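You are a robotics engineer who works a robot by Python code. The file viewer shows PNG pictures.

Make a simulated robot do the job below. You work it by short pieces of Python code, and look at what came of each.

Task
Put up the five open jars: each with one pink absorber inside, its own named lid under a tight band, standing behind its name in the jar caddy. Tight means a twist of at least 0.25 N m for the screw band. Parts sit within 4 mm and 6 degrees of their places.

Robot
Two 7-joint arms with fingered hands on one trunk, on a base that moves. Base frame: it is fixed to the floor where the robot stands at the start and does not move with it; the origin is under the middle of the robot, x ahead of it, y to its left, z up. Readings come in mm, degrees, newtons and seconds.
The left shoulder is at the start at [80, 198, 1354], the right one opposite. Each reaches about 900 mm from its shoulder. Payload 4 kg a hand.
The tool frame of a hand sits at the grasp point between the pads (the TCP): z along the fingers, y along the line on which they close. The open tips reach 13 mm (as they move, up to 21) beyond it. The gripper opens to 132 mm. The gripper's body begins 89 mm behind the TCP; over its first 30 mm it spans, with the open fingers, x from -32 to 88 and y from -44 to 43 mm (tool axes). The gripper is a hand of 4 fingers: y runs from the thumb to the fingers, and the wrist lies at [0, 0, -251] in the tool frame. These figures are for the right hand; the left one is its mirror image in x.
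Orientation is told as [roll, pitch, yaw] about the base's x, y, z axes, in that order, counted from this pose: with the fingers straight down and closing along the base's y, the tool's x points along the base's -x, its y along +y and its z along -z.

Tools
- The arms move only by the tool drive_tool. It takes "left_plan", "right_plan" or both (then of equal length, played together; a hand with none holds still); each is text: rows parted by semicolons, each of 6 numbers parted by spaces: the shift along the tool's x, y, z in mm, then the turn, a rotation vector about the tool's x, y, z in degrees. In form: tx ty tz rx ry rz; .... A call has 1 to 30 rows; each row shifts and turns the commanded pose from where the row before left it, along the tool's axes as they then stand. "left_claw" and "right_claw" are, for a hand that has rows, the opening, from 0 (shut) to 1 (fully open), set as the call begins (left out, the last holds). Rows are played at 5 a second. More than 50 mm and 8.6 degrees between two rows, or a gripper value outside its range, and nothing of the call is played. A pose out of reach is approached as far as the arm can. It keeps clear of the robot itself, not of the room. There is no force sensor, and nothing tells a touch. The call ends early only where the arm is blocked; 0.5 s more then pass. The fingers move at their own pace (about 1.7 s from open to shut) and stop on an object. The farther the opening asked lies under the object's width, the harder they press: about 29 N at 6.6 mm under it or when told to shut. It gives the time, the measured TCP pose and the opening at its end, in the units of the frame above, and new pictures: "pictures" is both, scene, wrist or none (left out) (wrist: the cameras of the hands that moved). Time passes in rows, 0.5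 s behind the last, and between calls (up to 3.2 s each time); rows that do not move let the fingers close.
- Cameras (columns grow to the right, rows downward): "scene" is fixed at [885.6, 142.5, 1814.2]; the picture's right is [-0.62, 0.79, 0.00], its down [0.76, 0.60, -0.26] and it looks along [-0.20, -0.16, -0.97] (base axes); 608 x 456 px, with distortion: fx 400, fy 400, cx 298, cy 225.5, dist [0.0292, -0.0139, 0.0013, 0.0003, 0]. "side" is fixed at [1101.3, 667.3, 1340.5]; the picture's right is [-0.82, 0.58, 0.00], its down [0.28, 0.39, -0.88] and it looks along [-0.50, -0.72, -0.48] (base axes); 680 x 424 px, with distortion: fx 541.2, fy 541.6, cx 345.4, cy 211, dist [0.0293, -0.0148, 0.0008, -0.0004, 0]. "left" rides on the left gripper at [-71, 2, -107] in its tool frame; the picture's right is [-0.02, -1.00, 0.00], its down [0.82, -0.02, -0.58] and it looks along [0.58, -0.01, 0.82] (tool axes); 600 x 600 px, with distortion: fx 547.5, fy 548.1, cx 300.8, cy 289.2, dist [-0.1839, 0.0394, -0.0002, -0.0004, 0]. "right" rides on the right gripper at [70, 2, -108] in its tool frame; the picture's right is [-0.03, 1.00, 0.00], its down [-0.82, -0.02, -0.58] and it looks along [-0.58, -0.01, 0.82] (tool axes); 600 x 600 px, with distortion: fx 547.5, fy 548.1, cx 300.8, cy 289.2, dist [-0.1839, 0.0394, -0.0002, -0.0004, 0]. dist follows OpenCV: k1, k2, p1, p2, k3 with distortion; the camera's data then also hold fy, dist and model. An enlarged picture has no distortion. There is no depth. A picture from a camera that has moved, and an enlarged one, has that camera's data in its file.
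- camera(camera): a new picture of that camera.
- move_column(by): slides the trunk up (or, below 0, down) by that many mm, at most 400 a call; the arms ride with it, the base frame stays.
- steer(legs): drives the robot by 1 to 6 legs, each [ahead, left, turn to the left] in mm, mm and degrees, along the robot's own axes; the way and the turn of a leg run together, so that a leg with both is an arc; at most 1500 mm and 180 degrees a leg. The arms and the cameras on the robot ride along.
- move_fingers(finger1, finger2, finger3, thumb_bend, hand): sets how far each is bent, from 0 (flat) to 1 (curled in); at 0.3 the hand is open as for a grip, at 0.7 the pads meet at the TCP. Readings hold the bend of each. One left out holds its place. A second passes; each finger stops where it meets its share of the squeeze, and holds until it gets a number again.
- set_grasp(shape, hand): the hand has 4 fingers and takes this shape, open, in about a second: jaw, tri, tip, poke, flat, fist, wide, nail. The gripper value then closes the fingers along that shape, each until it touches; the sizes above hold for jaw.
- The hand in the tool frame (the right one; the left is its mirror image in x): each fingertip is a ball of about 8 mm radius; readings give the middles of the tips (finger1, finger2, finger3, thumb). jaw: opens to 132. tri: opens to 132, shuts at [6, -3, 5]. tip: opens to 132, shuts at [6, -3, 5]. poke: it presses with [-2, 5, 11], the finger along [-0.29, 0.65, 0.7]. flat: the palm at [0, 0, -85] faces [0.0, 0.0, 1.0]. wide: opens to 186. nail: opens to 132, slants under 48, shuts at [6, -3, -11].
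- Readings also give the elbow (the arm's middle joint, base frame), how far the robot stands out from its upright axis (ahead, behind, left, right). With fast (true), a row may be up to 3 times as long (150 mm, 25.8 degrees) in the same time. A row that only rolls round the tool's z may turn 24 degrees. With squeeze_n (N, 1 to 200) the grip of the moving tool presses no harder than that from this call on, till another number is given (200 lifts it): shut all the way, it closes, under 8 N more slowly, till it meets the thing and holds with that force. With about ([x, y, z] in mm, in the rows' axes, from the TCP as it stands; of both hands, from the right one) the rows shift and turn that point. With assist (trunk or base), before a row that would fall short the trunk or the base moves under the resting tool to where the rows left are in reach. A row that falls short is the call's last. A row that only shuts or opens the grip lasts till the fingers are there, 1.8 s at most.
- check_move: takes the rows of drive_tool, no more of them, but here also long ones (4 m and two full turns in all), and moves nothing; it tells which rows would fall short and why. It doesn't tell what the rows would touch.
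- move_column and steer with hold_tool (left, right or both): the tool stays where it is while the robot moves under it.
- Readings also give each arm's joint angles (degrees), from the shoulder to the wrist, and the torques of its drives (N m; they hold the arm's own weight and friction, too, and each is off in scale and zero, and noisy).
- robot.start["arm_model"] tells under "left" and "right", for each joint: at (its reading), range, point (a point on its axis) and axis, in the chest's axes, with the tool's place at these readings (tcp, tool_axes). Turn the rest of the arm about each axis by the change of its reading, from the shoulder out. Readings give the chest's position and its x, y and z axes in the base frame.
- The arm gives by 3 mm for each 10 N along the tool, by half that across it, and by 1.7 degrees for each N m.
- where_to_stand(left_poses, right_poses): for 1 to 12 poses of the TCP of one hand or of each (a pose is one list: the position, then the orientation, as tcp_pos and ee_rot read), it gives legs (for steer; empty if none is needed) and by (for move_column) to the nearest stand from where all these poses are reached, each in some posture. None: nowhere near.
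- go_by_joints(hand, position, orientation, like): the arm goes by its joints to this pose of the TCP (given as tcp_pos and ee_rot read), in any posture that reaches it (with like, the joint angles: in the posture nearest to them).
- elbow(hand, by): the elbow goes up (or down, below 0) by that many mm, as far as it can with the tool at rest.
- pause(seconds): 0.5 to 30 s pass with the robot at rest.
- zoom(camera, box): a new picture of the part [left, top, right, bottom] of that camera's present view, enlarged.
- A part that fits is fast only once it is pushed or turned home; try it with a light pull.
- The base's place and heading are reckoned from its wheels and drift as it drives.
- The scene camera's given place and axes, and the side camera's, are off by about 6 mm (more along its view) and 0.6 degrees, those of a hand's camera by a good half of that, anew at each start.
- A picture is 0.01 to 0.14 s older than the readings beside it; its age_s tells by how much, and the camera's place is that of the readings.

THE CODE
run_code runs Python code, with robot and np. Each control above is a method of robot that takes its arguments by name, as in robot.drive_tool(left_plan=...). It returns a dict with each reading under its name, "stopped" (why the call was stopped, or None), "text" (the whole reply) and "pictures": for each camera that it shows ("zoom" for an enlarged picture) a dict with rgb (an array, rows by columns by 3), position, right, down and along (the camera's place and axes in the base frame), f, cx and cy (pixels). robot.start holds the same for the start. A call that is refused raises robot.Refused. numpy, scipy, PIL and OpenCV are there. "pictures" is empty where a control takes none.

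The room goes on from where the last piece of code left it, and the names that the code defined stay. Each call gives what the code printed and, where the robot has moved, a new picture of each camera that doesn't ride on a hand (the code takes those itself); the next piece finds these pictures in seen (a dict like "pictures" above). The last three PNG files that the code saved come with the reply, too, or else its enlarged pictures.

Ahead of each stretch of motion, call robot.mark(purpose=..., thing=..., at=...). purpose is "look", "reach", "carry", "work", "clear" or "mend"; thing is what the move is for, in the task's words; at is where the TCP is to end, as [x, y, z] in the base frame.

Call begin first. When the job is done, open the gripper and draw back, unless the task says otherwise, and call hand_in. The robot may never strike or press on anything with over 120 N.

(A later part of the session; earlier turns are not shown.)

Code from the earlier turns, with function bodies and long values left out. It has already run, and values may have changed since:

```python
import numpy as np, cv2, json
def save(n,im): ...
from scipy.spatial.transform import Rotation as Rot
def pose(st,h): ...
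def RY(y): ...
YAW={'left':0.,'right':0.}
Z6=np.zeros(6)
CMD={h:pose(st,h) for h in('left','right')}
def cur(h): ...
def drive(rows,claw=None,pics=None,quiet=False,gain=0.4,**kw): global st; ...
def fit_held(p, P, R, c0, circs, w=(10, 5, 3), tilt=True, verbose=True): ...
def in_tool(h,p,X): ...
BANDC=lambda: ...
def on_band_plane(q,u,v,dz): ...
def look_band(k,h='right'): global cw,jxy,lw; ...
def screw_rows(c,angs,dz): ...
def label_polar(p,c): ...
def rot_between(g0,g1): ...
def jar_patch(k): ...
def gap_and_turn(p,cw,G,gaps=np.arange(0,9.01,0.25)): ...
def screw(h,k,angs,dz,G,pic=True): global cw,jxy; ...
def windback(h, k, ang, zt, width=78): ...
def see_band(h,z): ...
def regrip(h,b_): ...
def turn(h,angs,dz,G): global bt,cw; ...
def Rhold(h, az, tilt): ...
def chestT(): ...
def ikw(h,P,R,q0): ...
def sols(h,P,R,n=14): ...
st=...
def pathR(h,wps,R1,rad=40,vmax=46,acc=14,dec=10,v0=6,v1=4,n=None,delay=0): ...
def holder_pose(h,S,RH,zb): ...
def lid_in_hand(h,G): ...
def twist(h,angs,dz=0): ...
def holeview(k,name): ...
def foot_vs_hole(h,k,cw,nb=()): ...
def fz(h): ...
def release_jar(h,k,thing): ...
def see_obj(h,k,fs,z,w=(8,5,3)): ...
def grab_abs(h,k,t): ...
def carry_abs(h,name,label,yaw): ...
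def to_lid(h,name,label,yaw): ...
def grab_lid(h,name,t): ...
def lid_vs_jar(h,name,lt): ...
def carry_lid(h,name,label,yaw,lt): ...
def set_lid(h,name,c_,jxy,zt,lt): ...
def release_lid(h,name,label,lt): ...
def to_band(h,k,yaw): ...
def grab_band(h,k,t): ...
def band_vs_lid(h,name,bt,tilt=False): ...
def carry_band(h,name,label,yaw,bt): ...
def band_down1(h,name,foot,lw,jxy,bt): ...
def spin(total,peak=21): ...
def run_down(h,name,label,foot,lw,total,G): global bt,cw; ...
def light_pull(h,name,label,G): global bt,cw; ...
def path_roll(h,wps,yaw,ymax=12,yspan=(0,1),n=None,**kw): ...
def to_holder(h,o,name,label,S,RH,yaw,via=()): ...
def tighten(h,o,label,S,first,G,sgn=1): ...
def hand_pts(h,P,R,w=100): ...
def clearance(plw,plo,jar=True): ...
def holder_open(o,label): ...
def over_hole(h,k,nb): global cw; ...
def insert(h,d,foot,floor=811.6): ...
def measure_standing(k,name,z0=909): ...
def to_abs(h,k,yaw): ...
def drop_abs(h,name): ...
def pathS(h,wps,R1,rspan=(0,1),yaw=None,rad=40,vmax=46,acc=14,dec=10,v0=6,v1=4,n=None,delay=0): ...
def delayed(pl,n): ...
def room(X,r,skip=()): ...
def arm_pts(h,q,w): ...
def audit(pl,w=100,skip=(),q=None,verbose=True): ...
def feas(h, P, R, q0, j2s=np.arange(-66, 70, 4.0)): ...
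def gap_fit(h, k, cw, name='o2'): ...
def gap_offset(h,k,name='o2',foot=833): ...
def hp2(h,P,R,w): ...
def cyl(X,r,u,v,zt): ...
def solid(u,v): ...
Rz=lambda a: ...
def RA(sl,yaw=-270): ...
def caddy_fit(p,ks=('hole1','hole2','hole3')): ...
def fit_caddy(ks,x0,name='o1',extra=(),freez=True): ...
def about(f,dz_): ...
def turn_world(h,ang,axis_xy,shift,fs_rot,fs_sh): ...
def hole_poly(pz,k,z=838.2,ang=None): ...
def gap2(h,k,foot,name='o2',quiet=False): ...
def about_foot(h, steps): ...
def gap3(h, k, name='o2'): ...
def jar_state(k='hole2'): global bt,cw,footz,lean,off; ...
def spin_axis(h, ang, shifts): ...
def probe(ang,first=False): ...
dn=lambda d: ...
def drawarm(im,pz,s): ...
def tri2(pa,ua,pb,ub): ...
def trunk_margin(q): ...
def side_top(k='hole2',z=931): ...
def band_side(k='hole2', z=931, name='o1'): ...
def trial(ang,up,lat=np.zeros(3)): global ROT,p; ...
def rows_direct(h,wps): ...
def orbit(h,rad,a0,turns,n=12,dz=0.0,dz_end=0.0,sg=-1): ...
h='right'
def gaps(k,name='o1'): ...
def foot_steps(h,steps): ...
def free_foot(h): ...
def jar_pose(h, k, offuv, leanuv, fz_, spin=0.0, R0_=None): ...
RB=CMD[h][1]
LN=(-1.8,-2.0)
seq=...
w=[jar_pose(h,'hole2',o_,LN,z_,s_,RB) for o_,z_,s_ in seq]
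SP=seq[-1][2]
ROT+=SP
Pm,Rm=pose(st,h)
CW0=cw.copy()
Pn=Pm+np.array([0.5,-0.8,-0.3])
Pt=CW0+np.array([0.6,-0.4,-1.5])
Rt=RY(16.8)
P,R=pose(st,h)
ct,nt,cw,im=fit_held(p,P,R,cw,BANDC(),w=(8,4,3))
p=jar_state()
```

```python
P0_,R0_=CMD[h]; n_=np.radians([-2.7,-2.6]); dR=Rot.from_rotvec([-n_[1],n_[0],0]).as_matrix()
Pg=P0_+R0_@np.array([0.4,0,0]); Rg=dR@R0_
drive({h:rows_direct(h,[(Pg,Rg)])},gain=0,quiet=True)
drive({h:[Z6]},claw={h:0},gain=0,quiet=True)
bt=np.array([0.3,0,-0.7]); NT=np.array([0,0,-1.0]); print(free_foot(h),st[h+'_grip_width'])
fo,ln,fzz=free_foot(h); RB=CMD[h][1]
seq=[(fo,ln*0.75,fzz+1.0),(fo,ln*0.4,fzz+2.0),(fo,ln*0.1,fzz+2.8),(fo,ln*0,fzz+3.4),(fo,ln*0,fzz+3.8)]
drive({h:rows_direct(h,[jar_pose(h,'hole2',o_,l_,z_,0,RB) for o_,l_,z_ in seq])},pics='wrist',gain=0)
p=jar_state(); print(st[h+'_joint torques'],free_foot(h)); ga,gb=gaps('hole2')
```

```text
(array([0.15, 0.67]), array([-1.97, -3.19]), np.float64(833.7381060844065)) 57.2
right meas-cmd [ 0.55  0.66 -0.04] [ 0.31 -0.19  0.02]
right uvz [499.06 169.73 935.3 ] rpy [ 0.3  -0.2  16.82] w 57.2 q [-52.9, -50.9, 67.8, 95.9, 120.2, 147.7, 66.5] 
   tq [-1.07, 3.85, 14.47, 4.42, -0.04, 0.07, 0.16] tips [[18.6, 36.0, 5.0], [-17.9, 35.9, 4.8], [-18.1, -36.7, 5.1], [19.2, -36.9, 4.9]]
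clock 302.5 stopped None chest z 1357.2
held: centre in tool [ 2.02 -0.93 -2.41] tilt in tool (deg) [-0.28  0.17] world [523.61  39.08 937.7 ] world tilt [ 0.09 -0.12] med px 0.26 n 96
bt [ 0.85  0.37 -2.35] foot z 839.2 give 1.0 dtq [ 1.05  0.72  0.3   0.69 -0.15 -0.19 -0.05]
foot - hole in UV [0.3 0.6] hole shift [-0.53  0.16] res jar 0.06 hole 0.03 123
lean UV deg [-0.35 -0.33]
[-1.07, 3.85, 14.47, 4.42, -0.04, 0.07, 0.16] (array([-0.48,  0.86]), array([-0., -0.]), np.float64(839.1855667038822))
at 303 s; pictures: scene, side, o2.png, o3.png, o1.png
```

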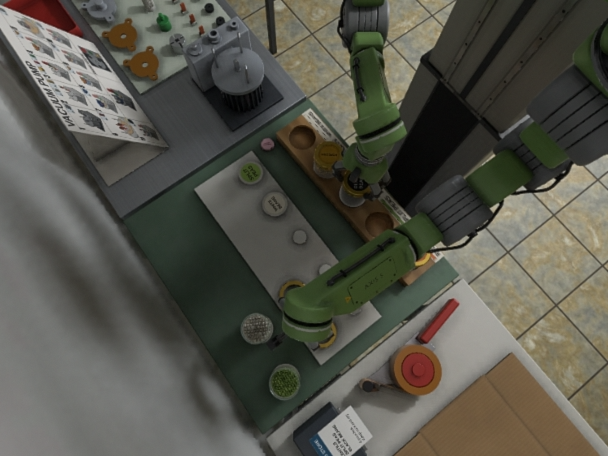

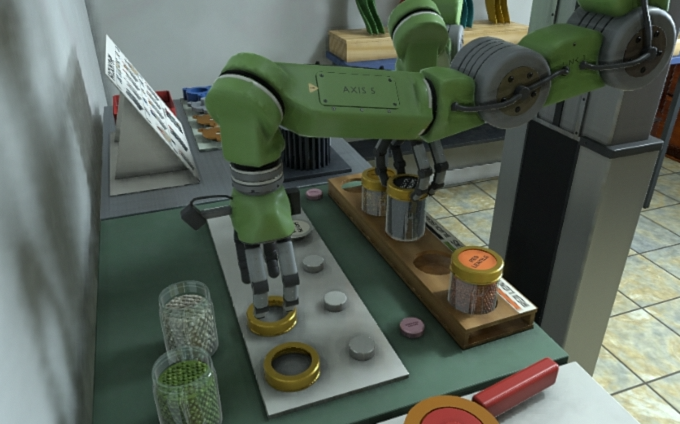

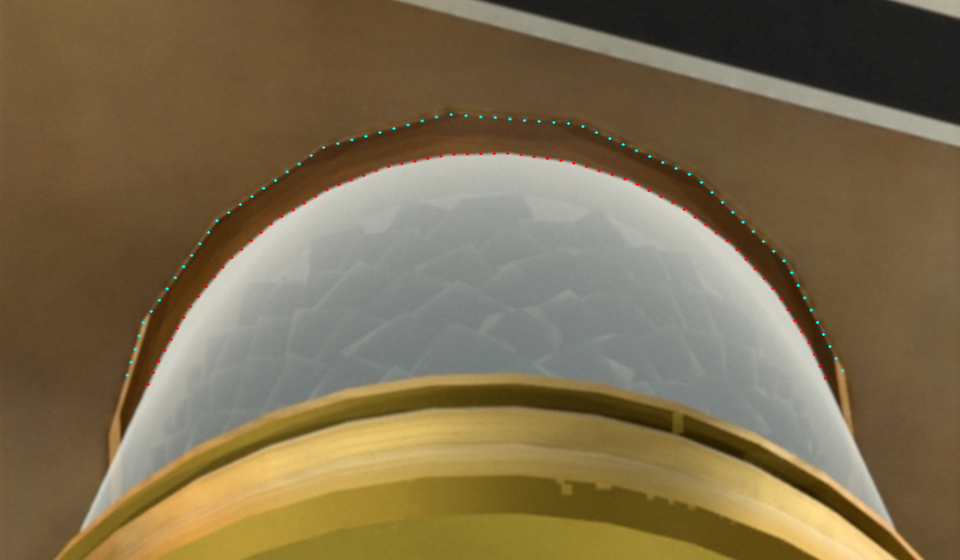

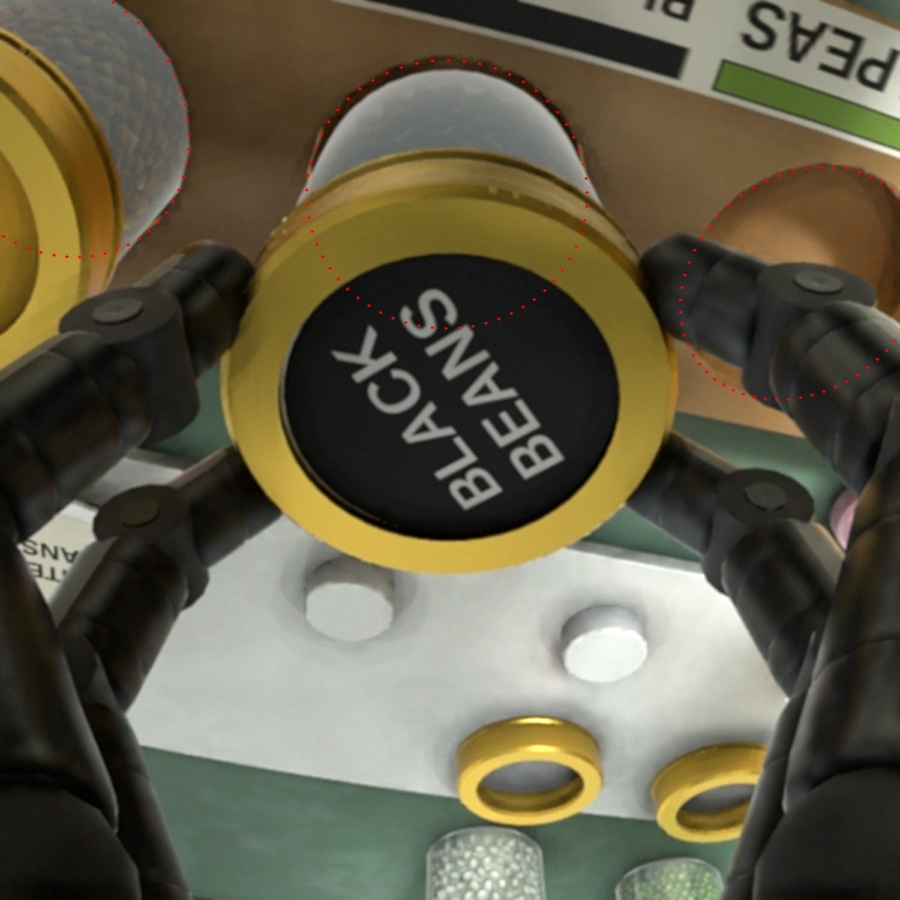

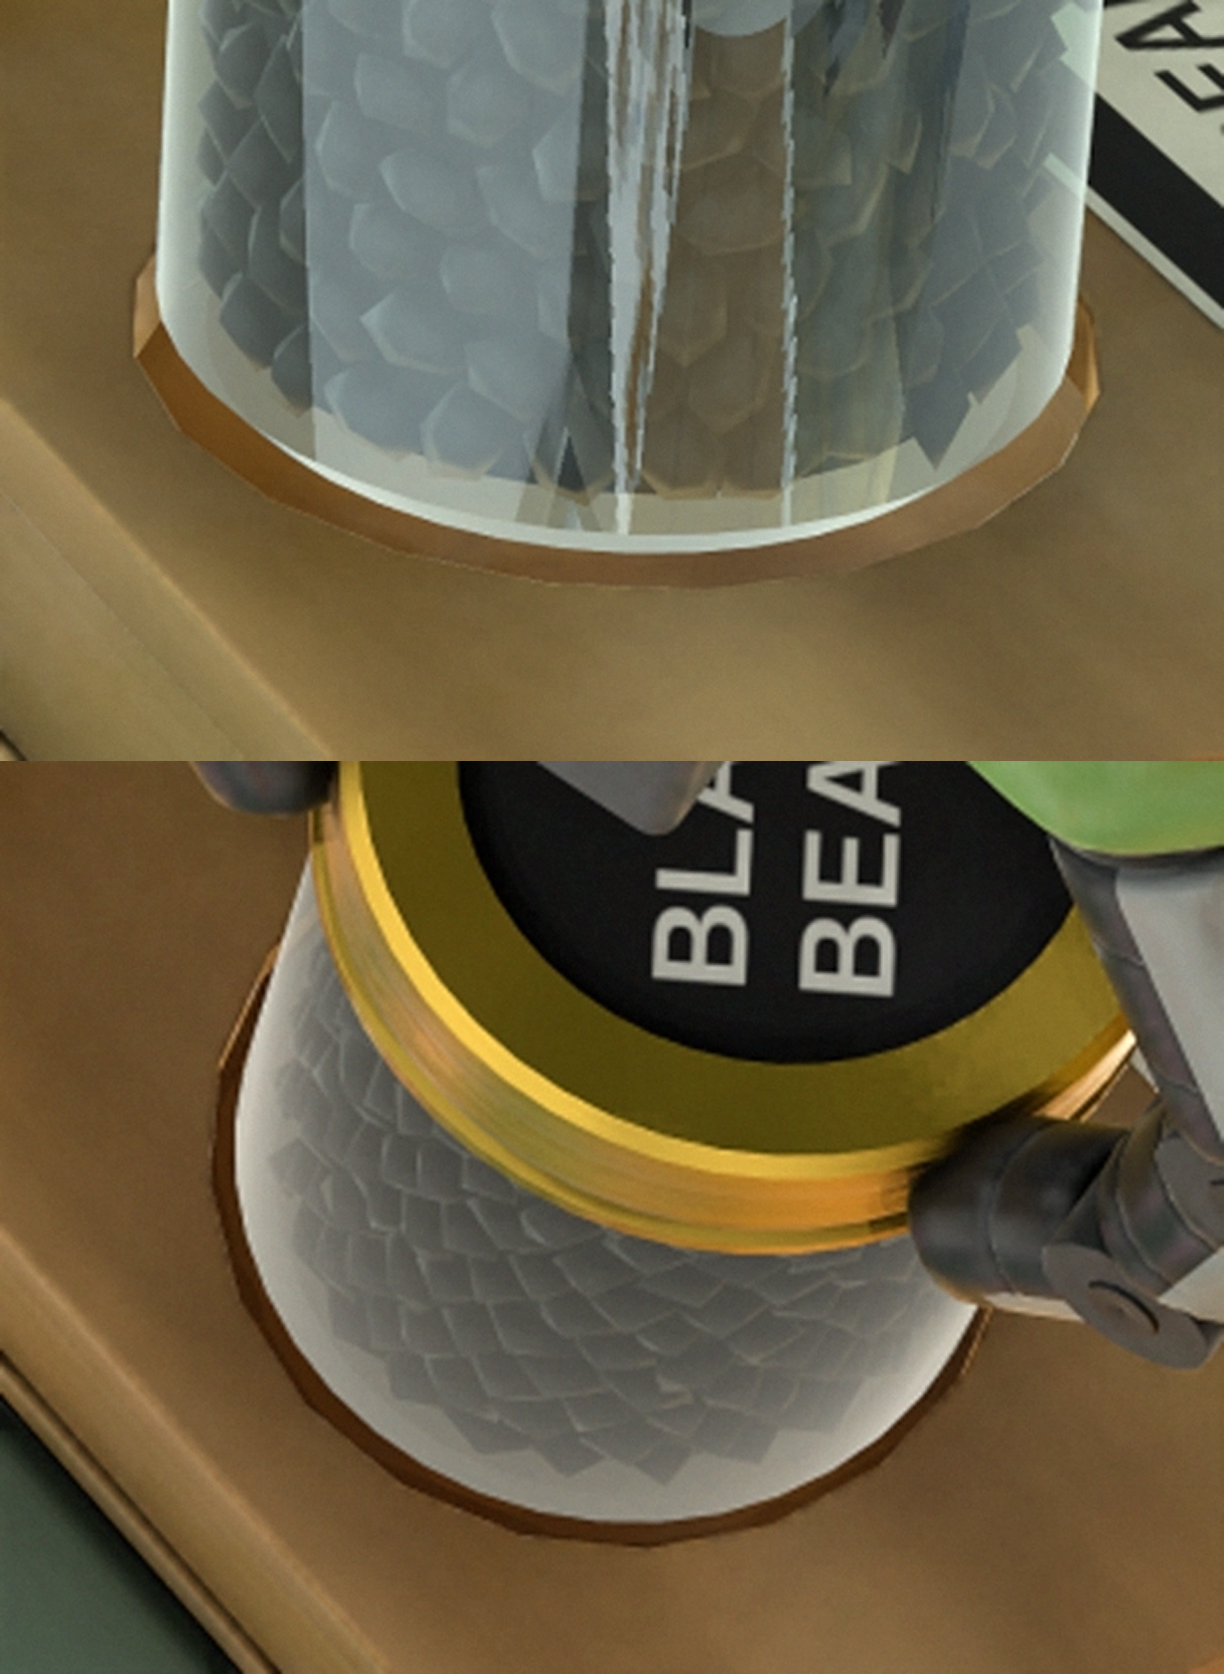

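```python
P,R=pose(st,h); ct,nt,cw,im=fit_held(p,P,R,P+R@bt,BANDC(),w=(10,6,3)); NT=np.array([0.0,0.0,-1.0])
fo,ln,fzz=free_foot(h); RB=CMD[h][1]; ROT=41.3
o1=fo-np.array([0.2,0.55]); l1=ln+np.array([0.25,0.3])
seq=[(fo,ln,fzz+6,1),(o1,l1,fzz+17,3.5),(o1,l1,fzz+18,6),(o1,l1,fzz+9,6.5),(o1,l1,fzz+2.5,6.5),(o1,l1,fzz+1.0,6.5)]
drive({h:rows_direct(h,[jar_pose(h,'hole2',o_,l_,z_,s_,RB) for o_,l_,z_,s_ in seq])},pics='wrist',gain=0); ROT+=6.5; YAW[h]+=6.5
p=jar_state(); print(st[h+'_joint torques'],free_foot(h)); ga,gb=gaps('hole2')
```

```text
held: centre in tool [ 2.02 -0.92 -2.39] tilt in tool (deg) [-0.28  0.17] world [523.62  39.08 937.68] world tilt [ 0.08 -0.13] med px 0.27 n 96
right meas-cmd [ 0.42  0.56 -0.43] [ 0.15  0.18 -0.28]
right uvz [499.18 169.65 935.9 ] rpy [ 0.    0.5  23.02] w 57.2 q [-52.9, -51.6, 70.1, 93.8, 120.0, 148.1, 60.0] 
   tq [-1.39, 4.14, 15.21, 4.02, -0.08, 0.15, 0.23] tips [[18.6, 36.0, 5.0], [-17.9, 35.9, 4.8], [-18.1, -36.7, 5.1], [19.2, -36.9, 4.9]]
clock 304.2 stopped None chest z 1357.2
held: centre in tool [ 1.74 -0.23 -2.29] tilt in tool (deg) [-0.08 -0.02] world [524.04  39.52 938.21] world tilt [0.58 0.07] med px 0.23 n 95
bt [ 0.79  0.37 -2.27] foot z 839.7 give 0.6 dtq [ 0.73  1.01  1.04  0.29 -0.19 -0.11  0.02]
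foot - hole in UV [-0.56  0.35] hole shift [-0.16  0.12] res jar 0.06 hole 0.05 119
lean UV deg [0.11 0.09]
[-1.39, 4.14, 15.21, 4.02, -0.08, 0.15, 0.23] (array([-0.61,  0.36]), array([0.25, 0.3 ]), np.float64(840.105378786256))
at 304 s; pictures: scene, side, o2.png, o3.png, o1.png
```

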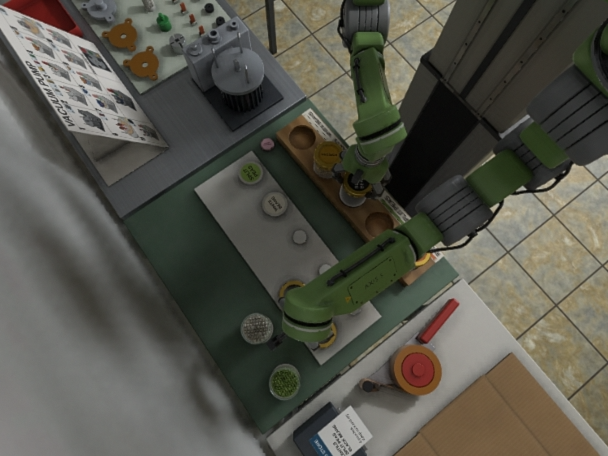

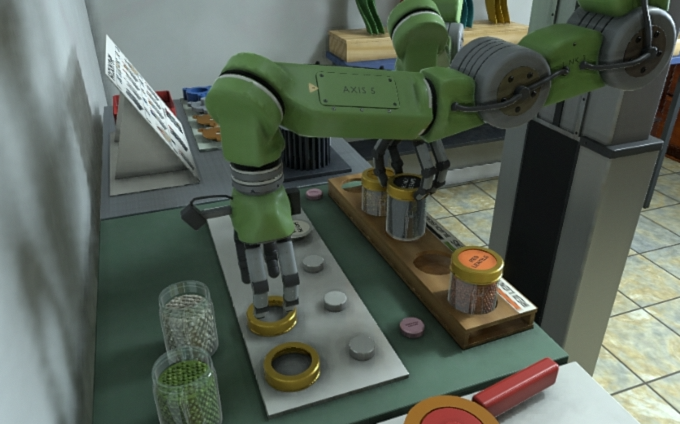

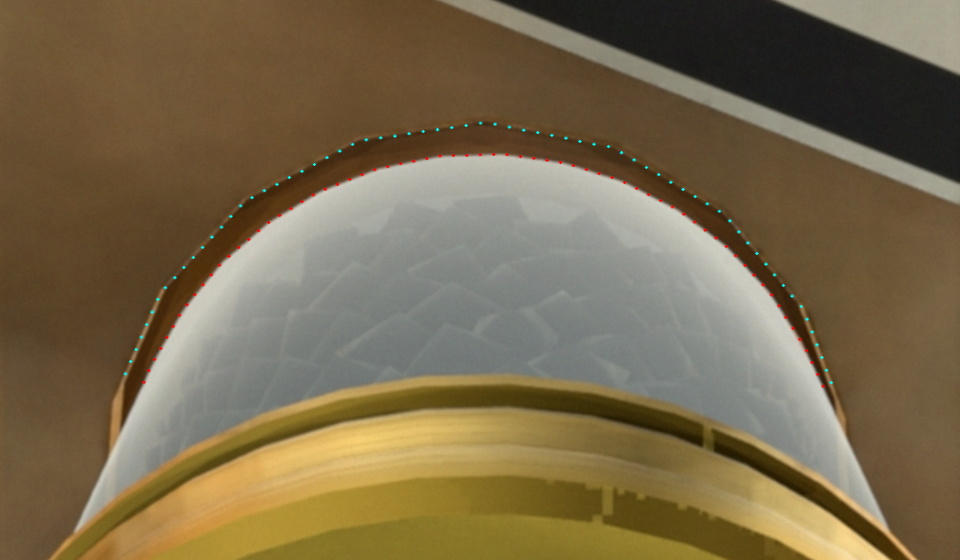

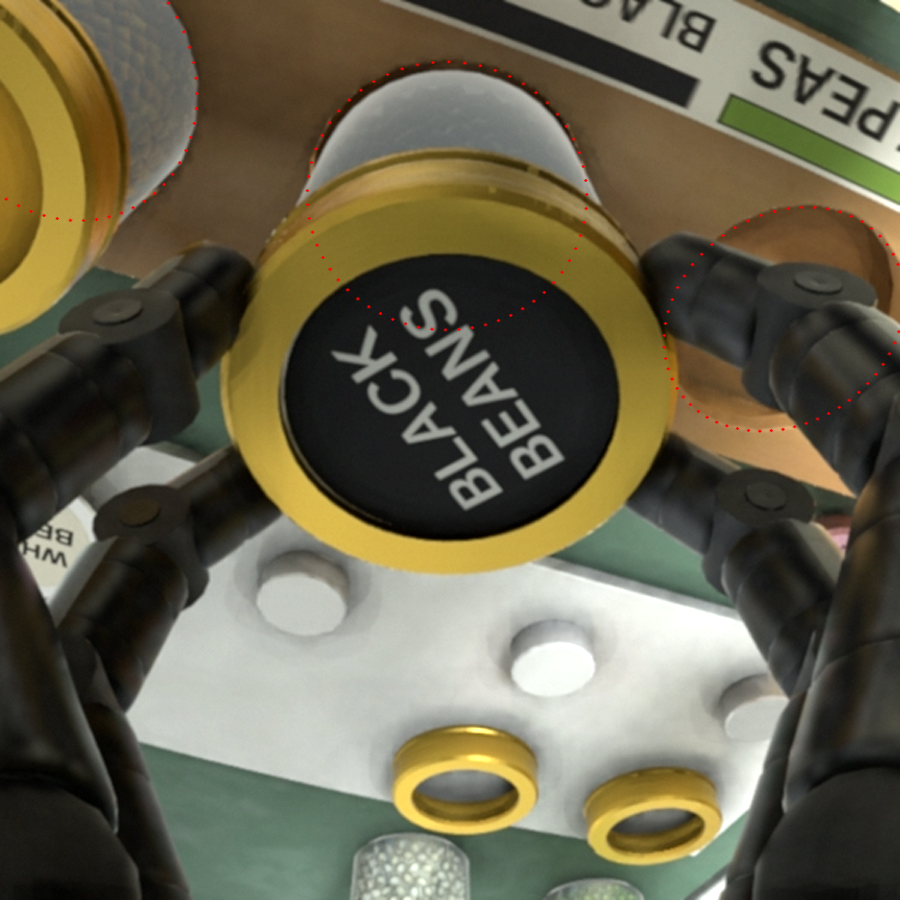

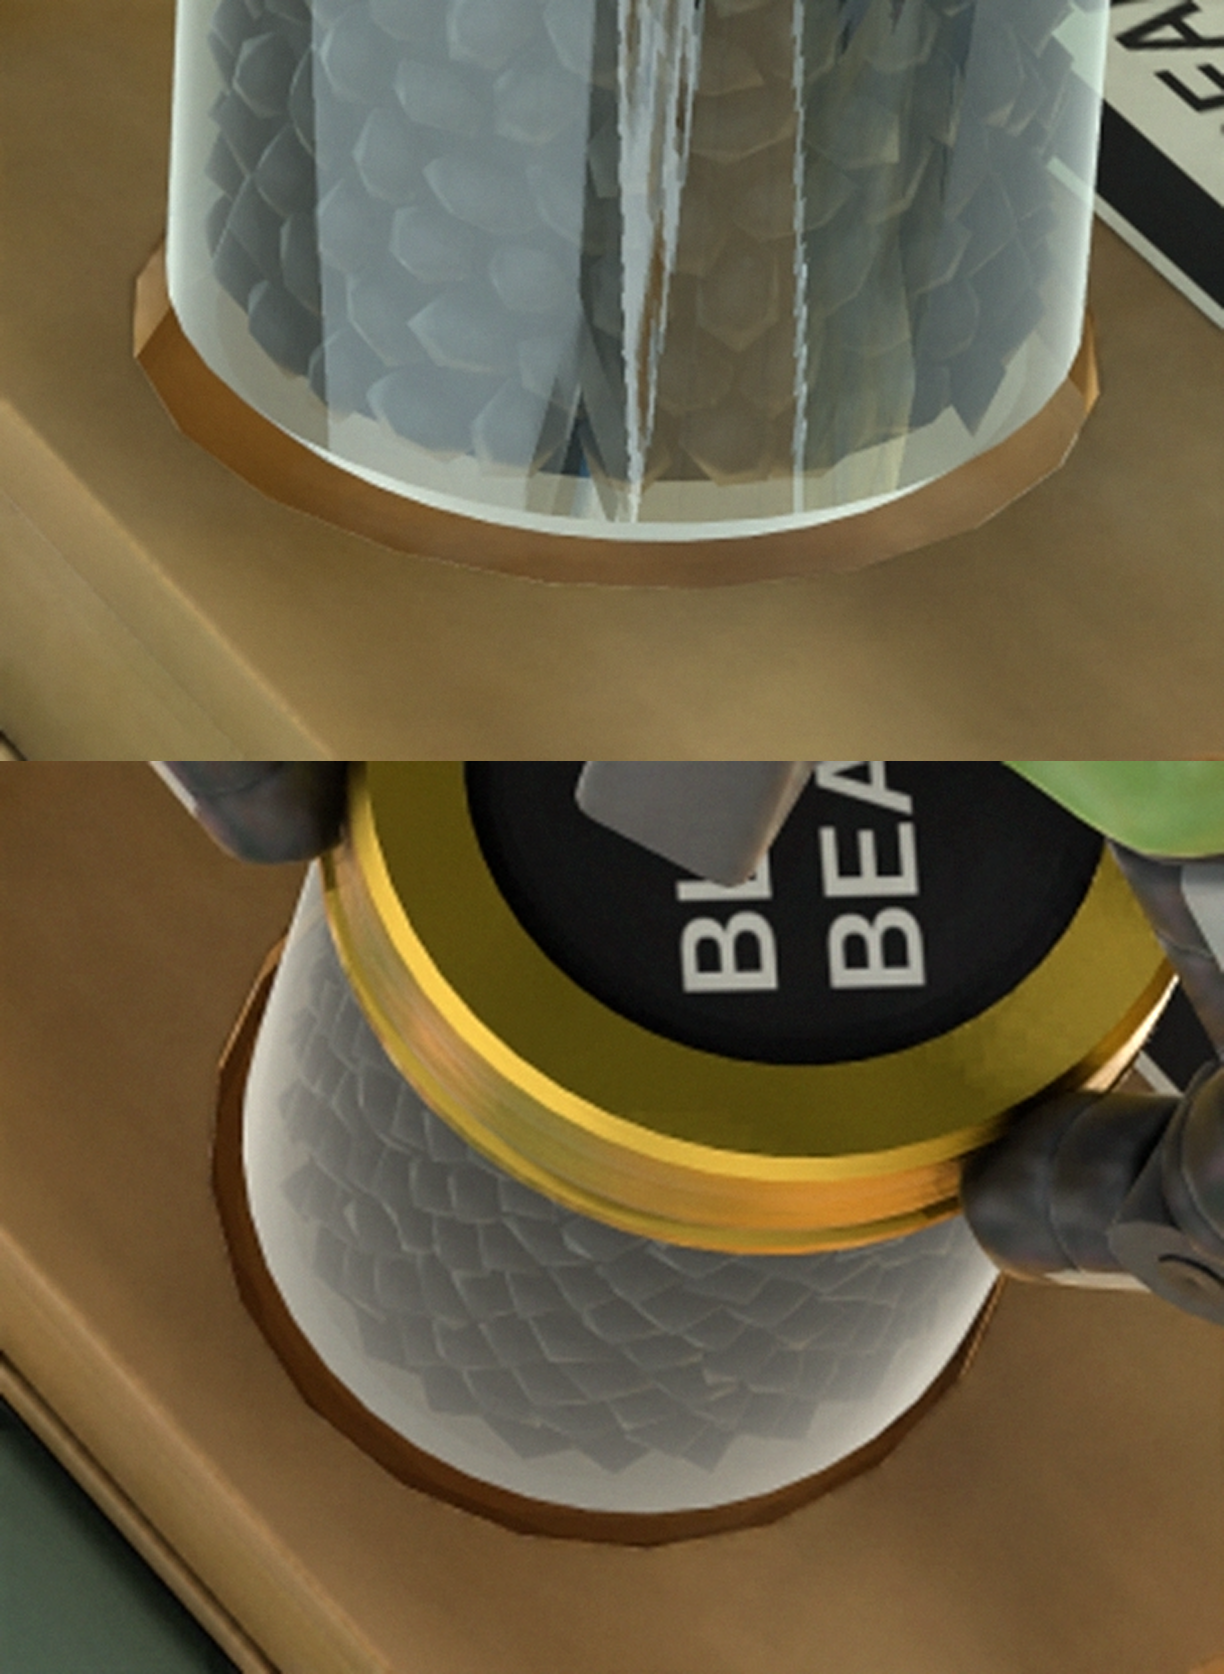

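```python
fo,ln,fzz=free_foot(h); RB=CMD[h][1]; o1=fo+np.array([0.9,-0.5])
seq=[(o1,ln,fzz-1.5),(o1,ln,fzz-5),(o1,ln,fzz-9),(o1,ln,fzz-13)]
drive({h:rows_direct(h,[jar_pose(h,'hole2',o_,l_,z_,0,RB) for o_,l_,z_ in seq])},pics='wrist',gain=0)
p=jar_state(); print(st[h+'_joint torques'],free_foot(h)); ga,gb=gaps('hole2')
```

```text
right meas-cmd [0.05 1.45 6.27] [ 0.38  0.01 -0.48]
right uvz [499.51 169.95 929.6 ] rpy [ 0.2   0.3  22.82] w 57.2 q [-52.4, -50.2, 67.9, 94.3, 121.3, 146.6, 60.9] 
   tq [-1.71, 0.03, 6.88, 0.64, -0.16, 0.05, 0.17] tips [[18.6, 36.0, 5.0], [-17.9, 35.9, 4.8], [-18.1, -36.7, 5.1], [19.2, -36.9, 4.9]]
clock 305.5 stopped None chest z 1357.7
held: centre in tool [ 0.04  0.91 -3.86] tilt in tool (deg) [-0.63 -0.08] world [525.95  41.08 933.46] world tilt [ 0.96 -0.14] med px 0.27 n 95
bt [ 0.63  0.37 -2.9 ] foot z 834.5 give 7.3 dtq [ 0.41 -3.1  -7.29 -3.09 -0.27 -0.21 -0.04]
foot - hole in UV [-0.05  0.51] hole shift [0.39 1.81] res jar 0.04 hole 0.05 130
lean UV deg [0.62 0.13]
[-1.71, 0.03, 6.88, 0.64, -0.16, 0.05, 0.17] (array([ 0.46, -0.04]), array([0.25, 0.3 ]), np.float64(827.7361651367711))
at 305 s; pictures: scene, side, o2.png, o3.png, o1.png
```

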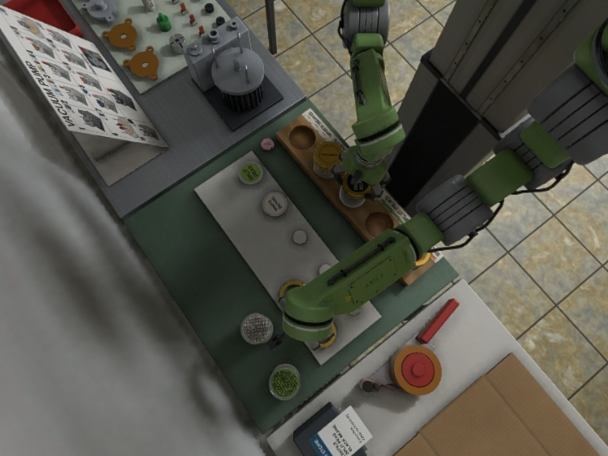

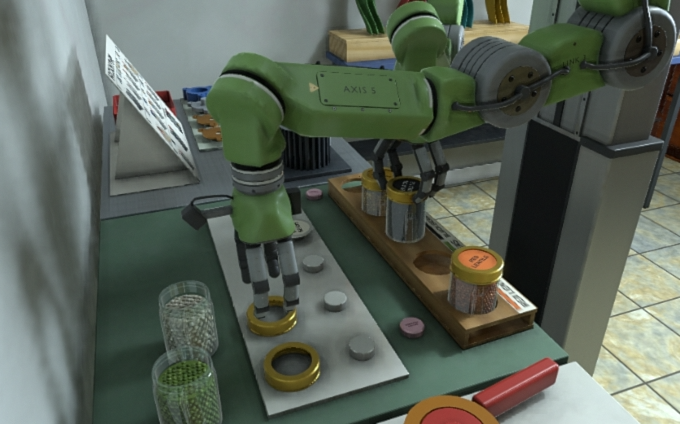

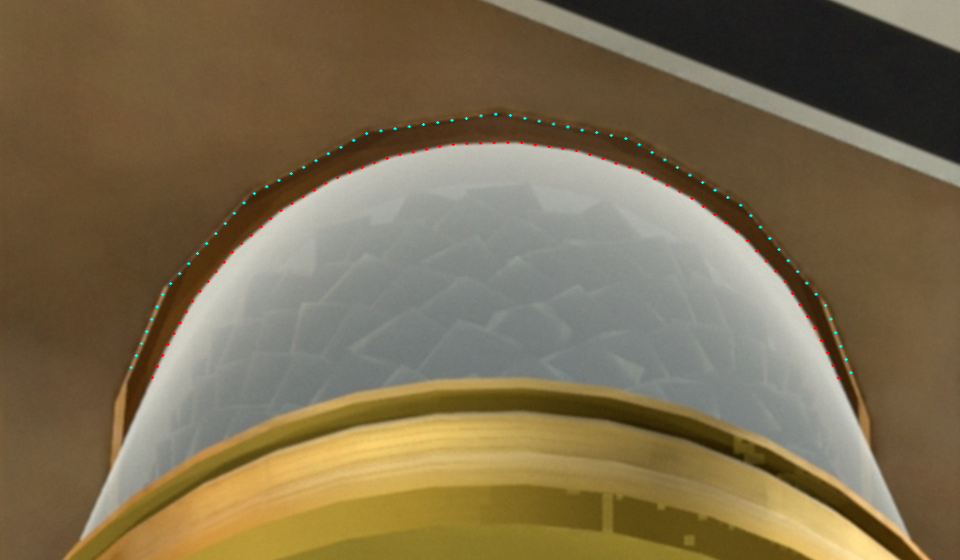

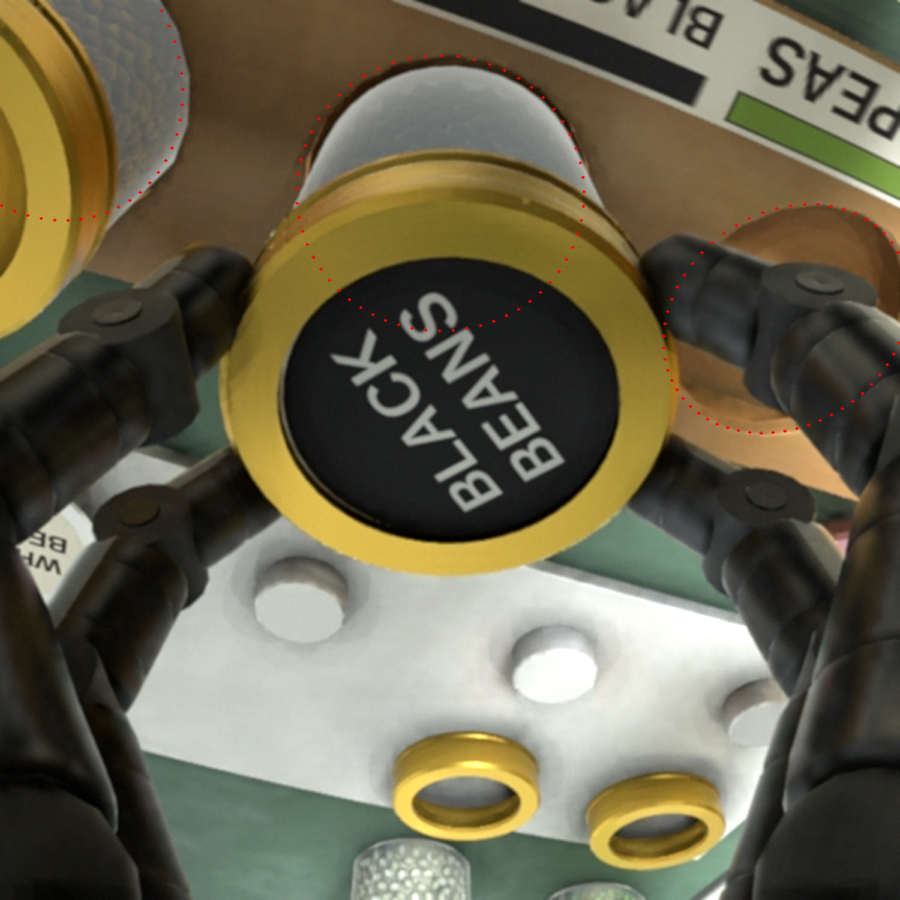

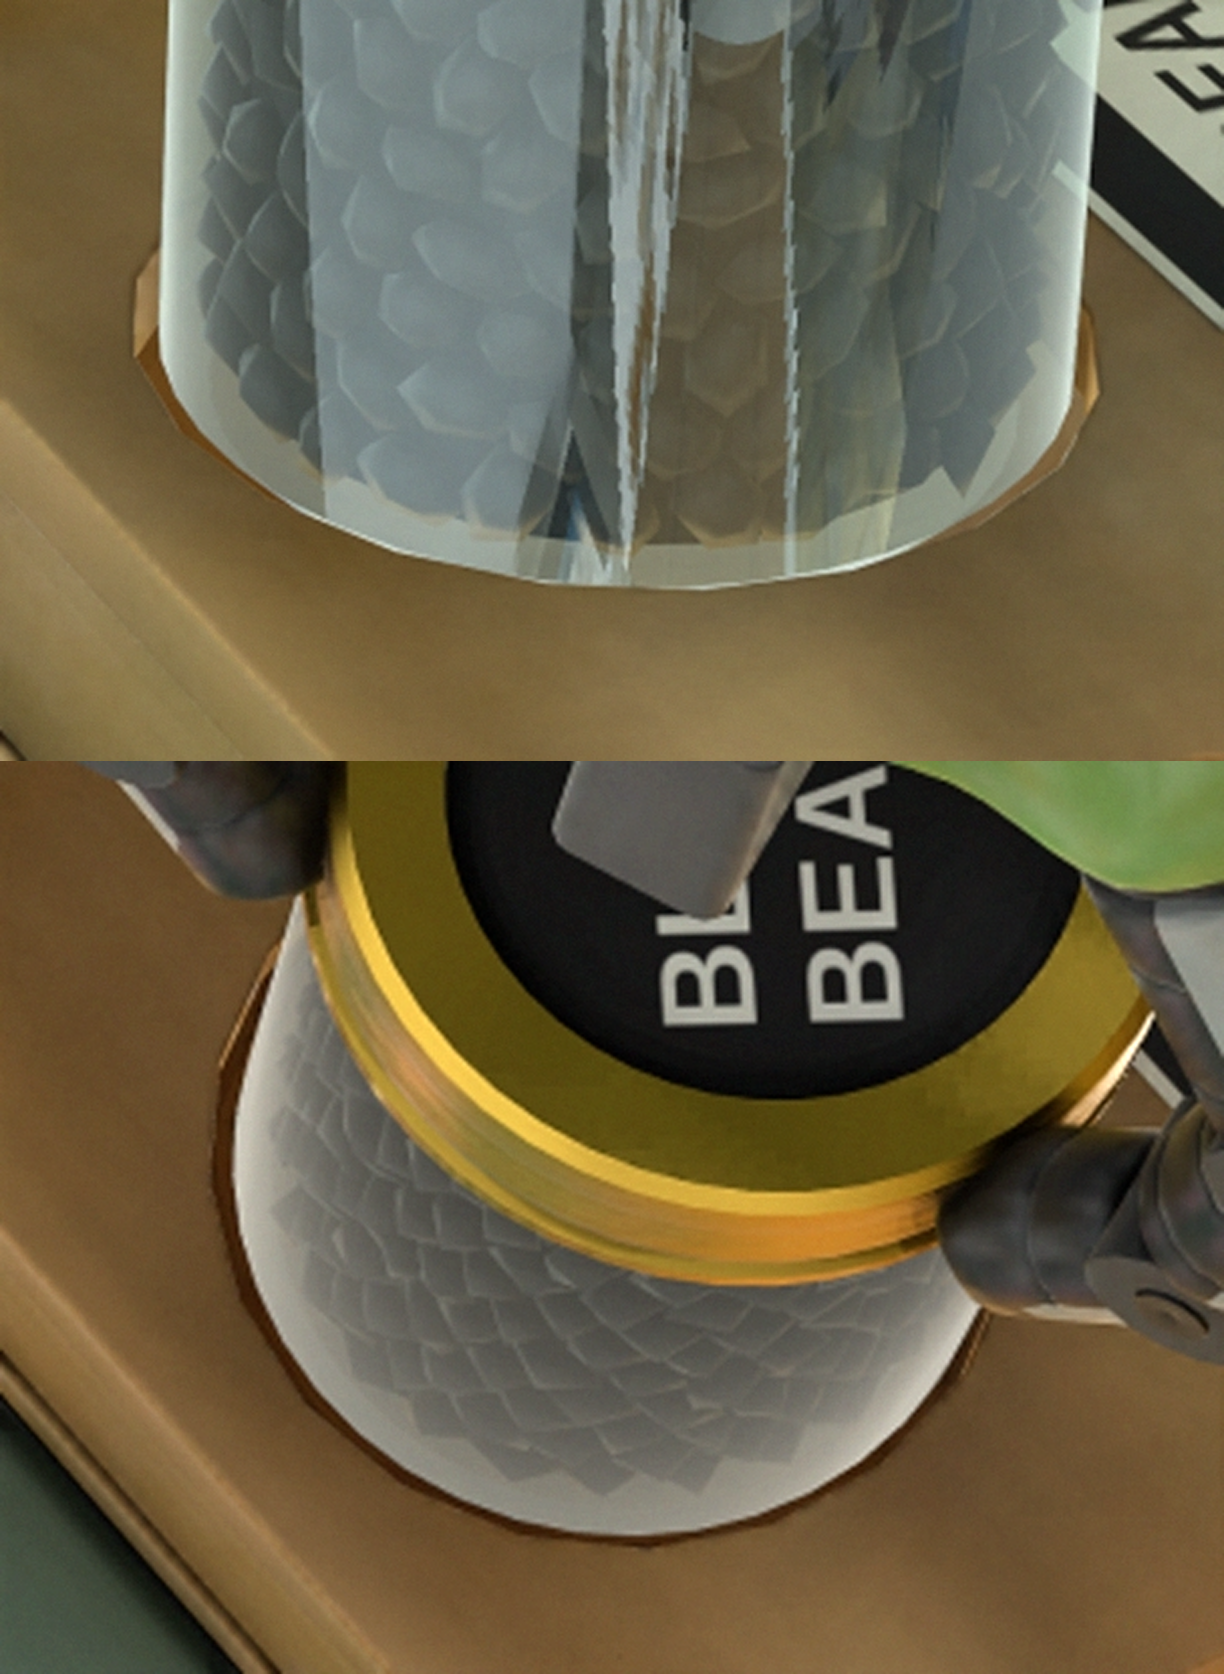

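```python
fo,ln,fzz=free_foot(h); RB=CMD[h][1]; print(fo,ln,fzz)
l1=np.array([0.7,0.5]); oh=np.array([-3.0,-2.6])
seq=[(fo,ln,832.5),(fo,l1,836.0),(oh*0.7,l1,836.3),(oh,l1,835.6),(oh,l1,832.0),(oh+[0,-0.3],l1,827.5),(oh+[0,-0.7],l1,823.0),(oh+[0,-1.0],l1,819.5)]
drive({h:rows_direct(h,[jar_pose(h,'hole2',o_,l_,z_,0,RB) for o_,l_,z_ in seq])},pics='wrist',gain=0)
p=jar_state(); print(st[h+'_joint torques'],free_foot(h)); ga,gb=gaps('hole2')
```

```text
[ 0.46 -0.04] [0.25 0.3 ] 827.7361651367711
right meas-cmd [ 1.85  1.58 12.82] [ 0.56 -0.46 -0.48]
right uvz [498.54 167.32 927.9 ] rpy [ 0.3   0.3  22.82] w 57.6 q [-52.2, -50.2, 67.0, 95.1, 121.5, 146.4, 60.8] 
   tq [-2.49, -3.7, -1.94, -2.88, 0.24, 0.28, 0.12] tips [[18.2, 36.1, 3.8], [-17.9, 35.0, 4.9], [-18.1, -36.7, 5.1], [19.1, -36.7, 4.2]]
clock 307.4 stopped None chest z 1357.8
held: centre in tool [ 1.7   0.16 -4.86] tilt in tool (deg) [-1.   -0.19] world [522.82  37.79 932.77] world tilt [ 1.36 -0.3 ] med px 0.24 n 95
bt [ 0.5   0.04 -3.7 ] foot z 833.7 give 13.8 dtq [ -0.37  -6.83 -16.11  -6.61   0.13   0.02  -0.09]
foot - hole in UV [-0.61  0.37] hole shift [-3.07 -1.24] res jar 0.04 hole 0.07 93
lean UV deg [1.19 0.13]
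[-2.49, -3.7, -1.94, -2.88, 0.24, 0.28, 0.12] (array([-2.67, -3.81]), array([0.7, 0.5]), np.float64(820.2963673194341))
at 307 s; pictures: scene, side, o2.png, o3.png, o1.png
```

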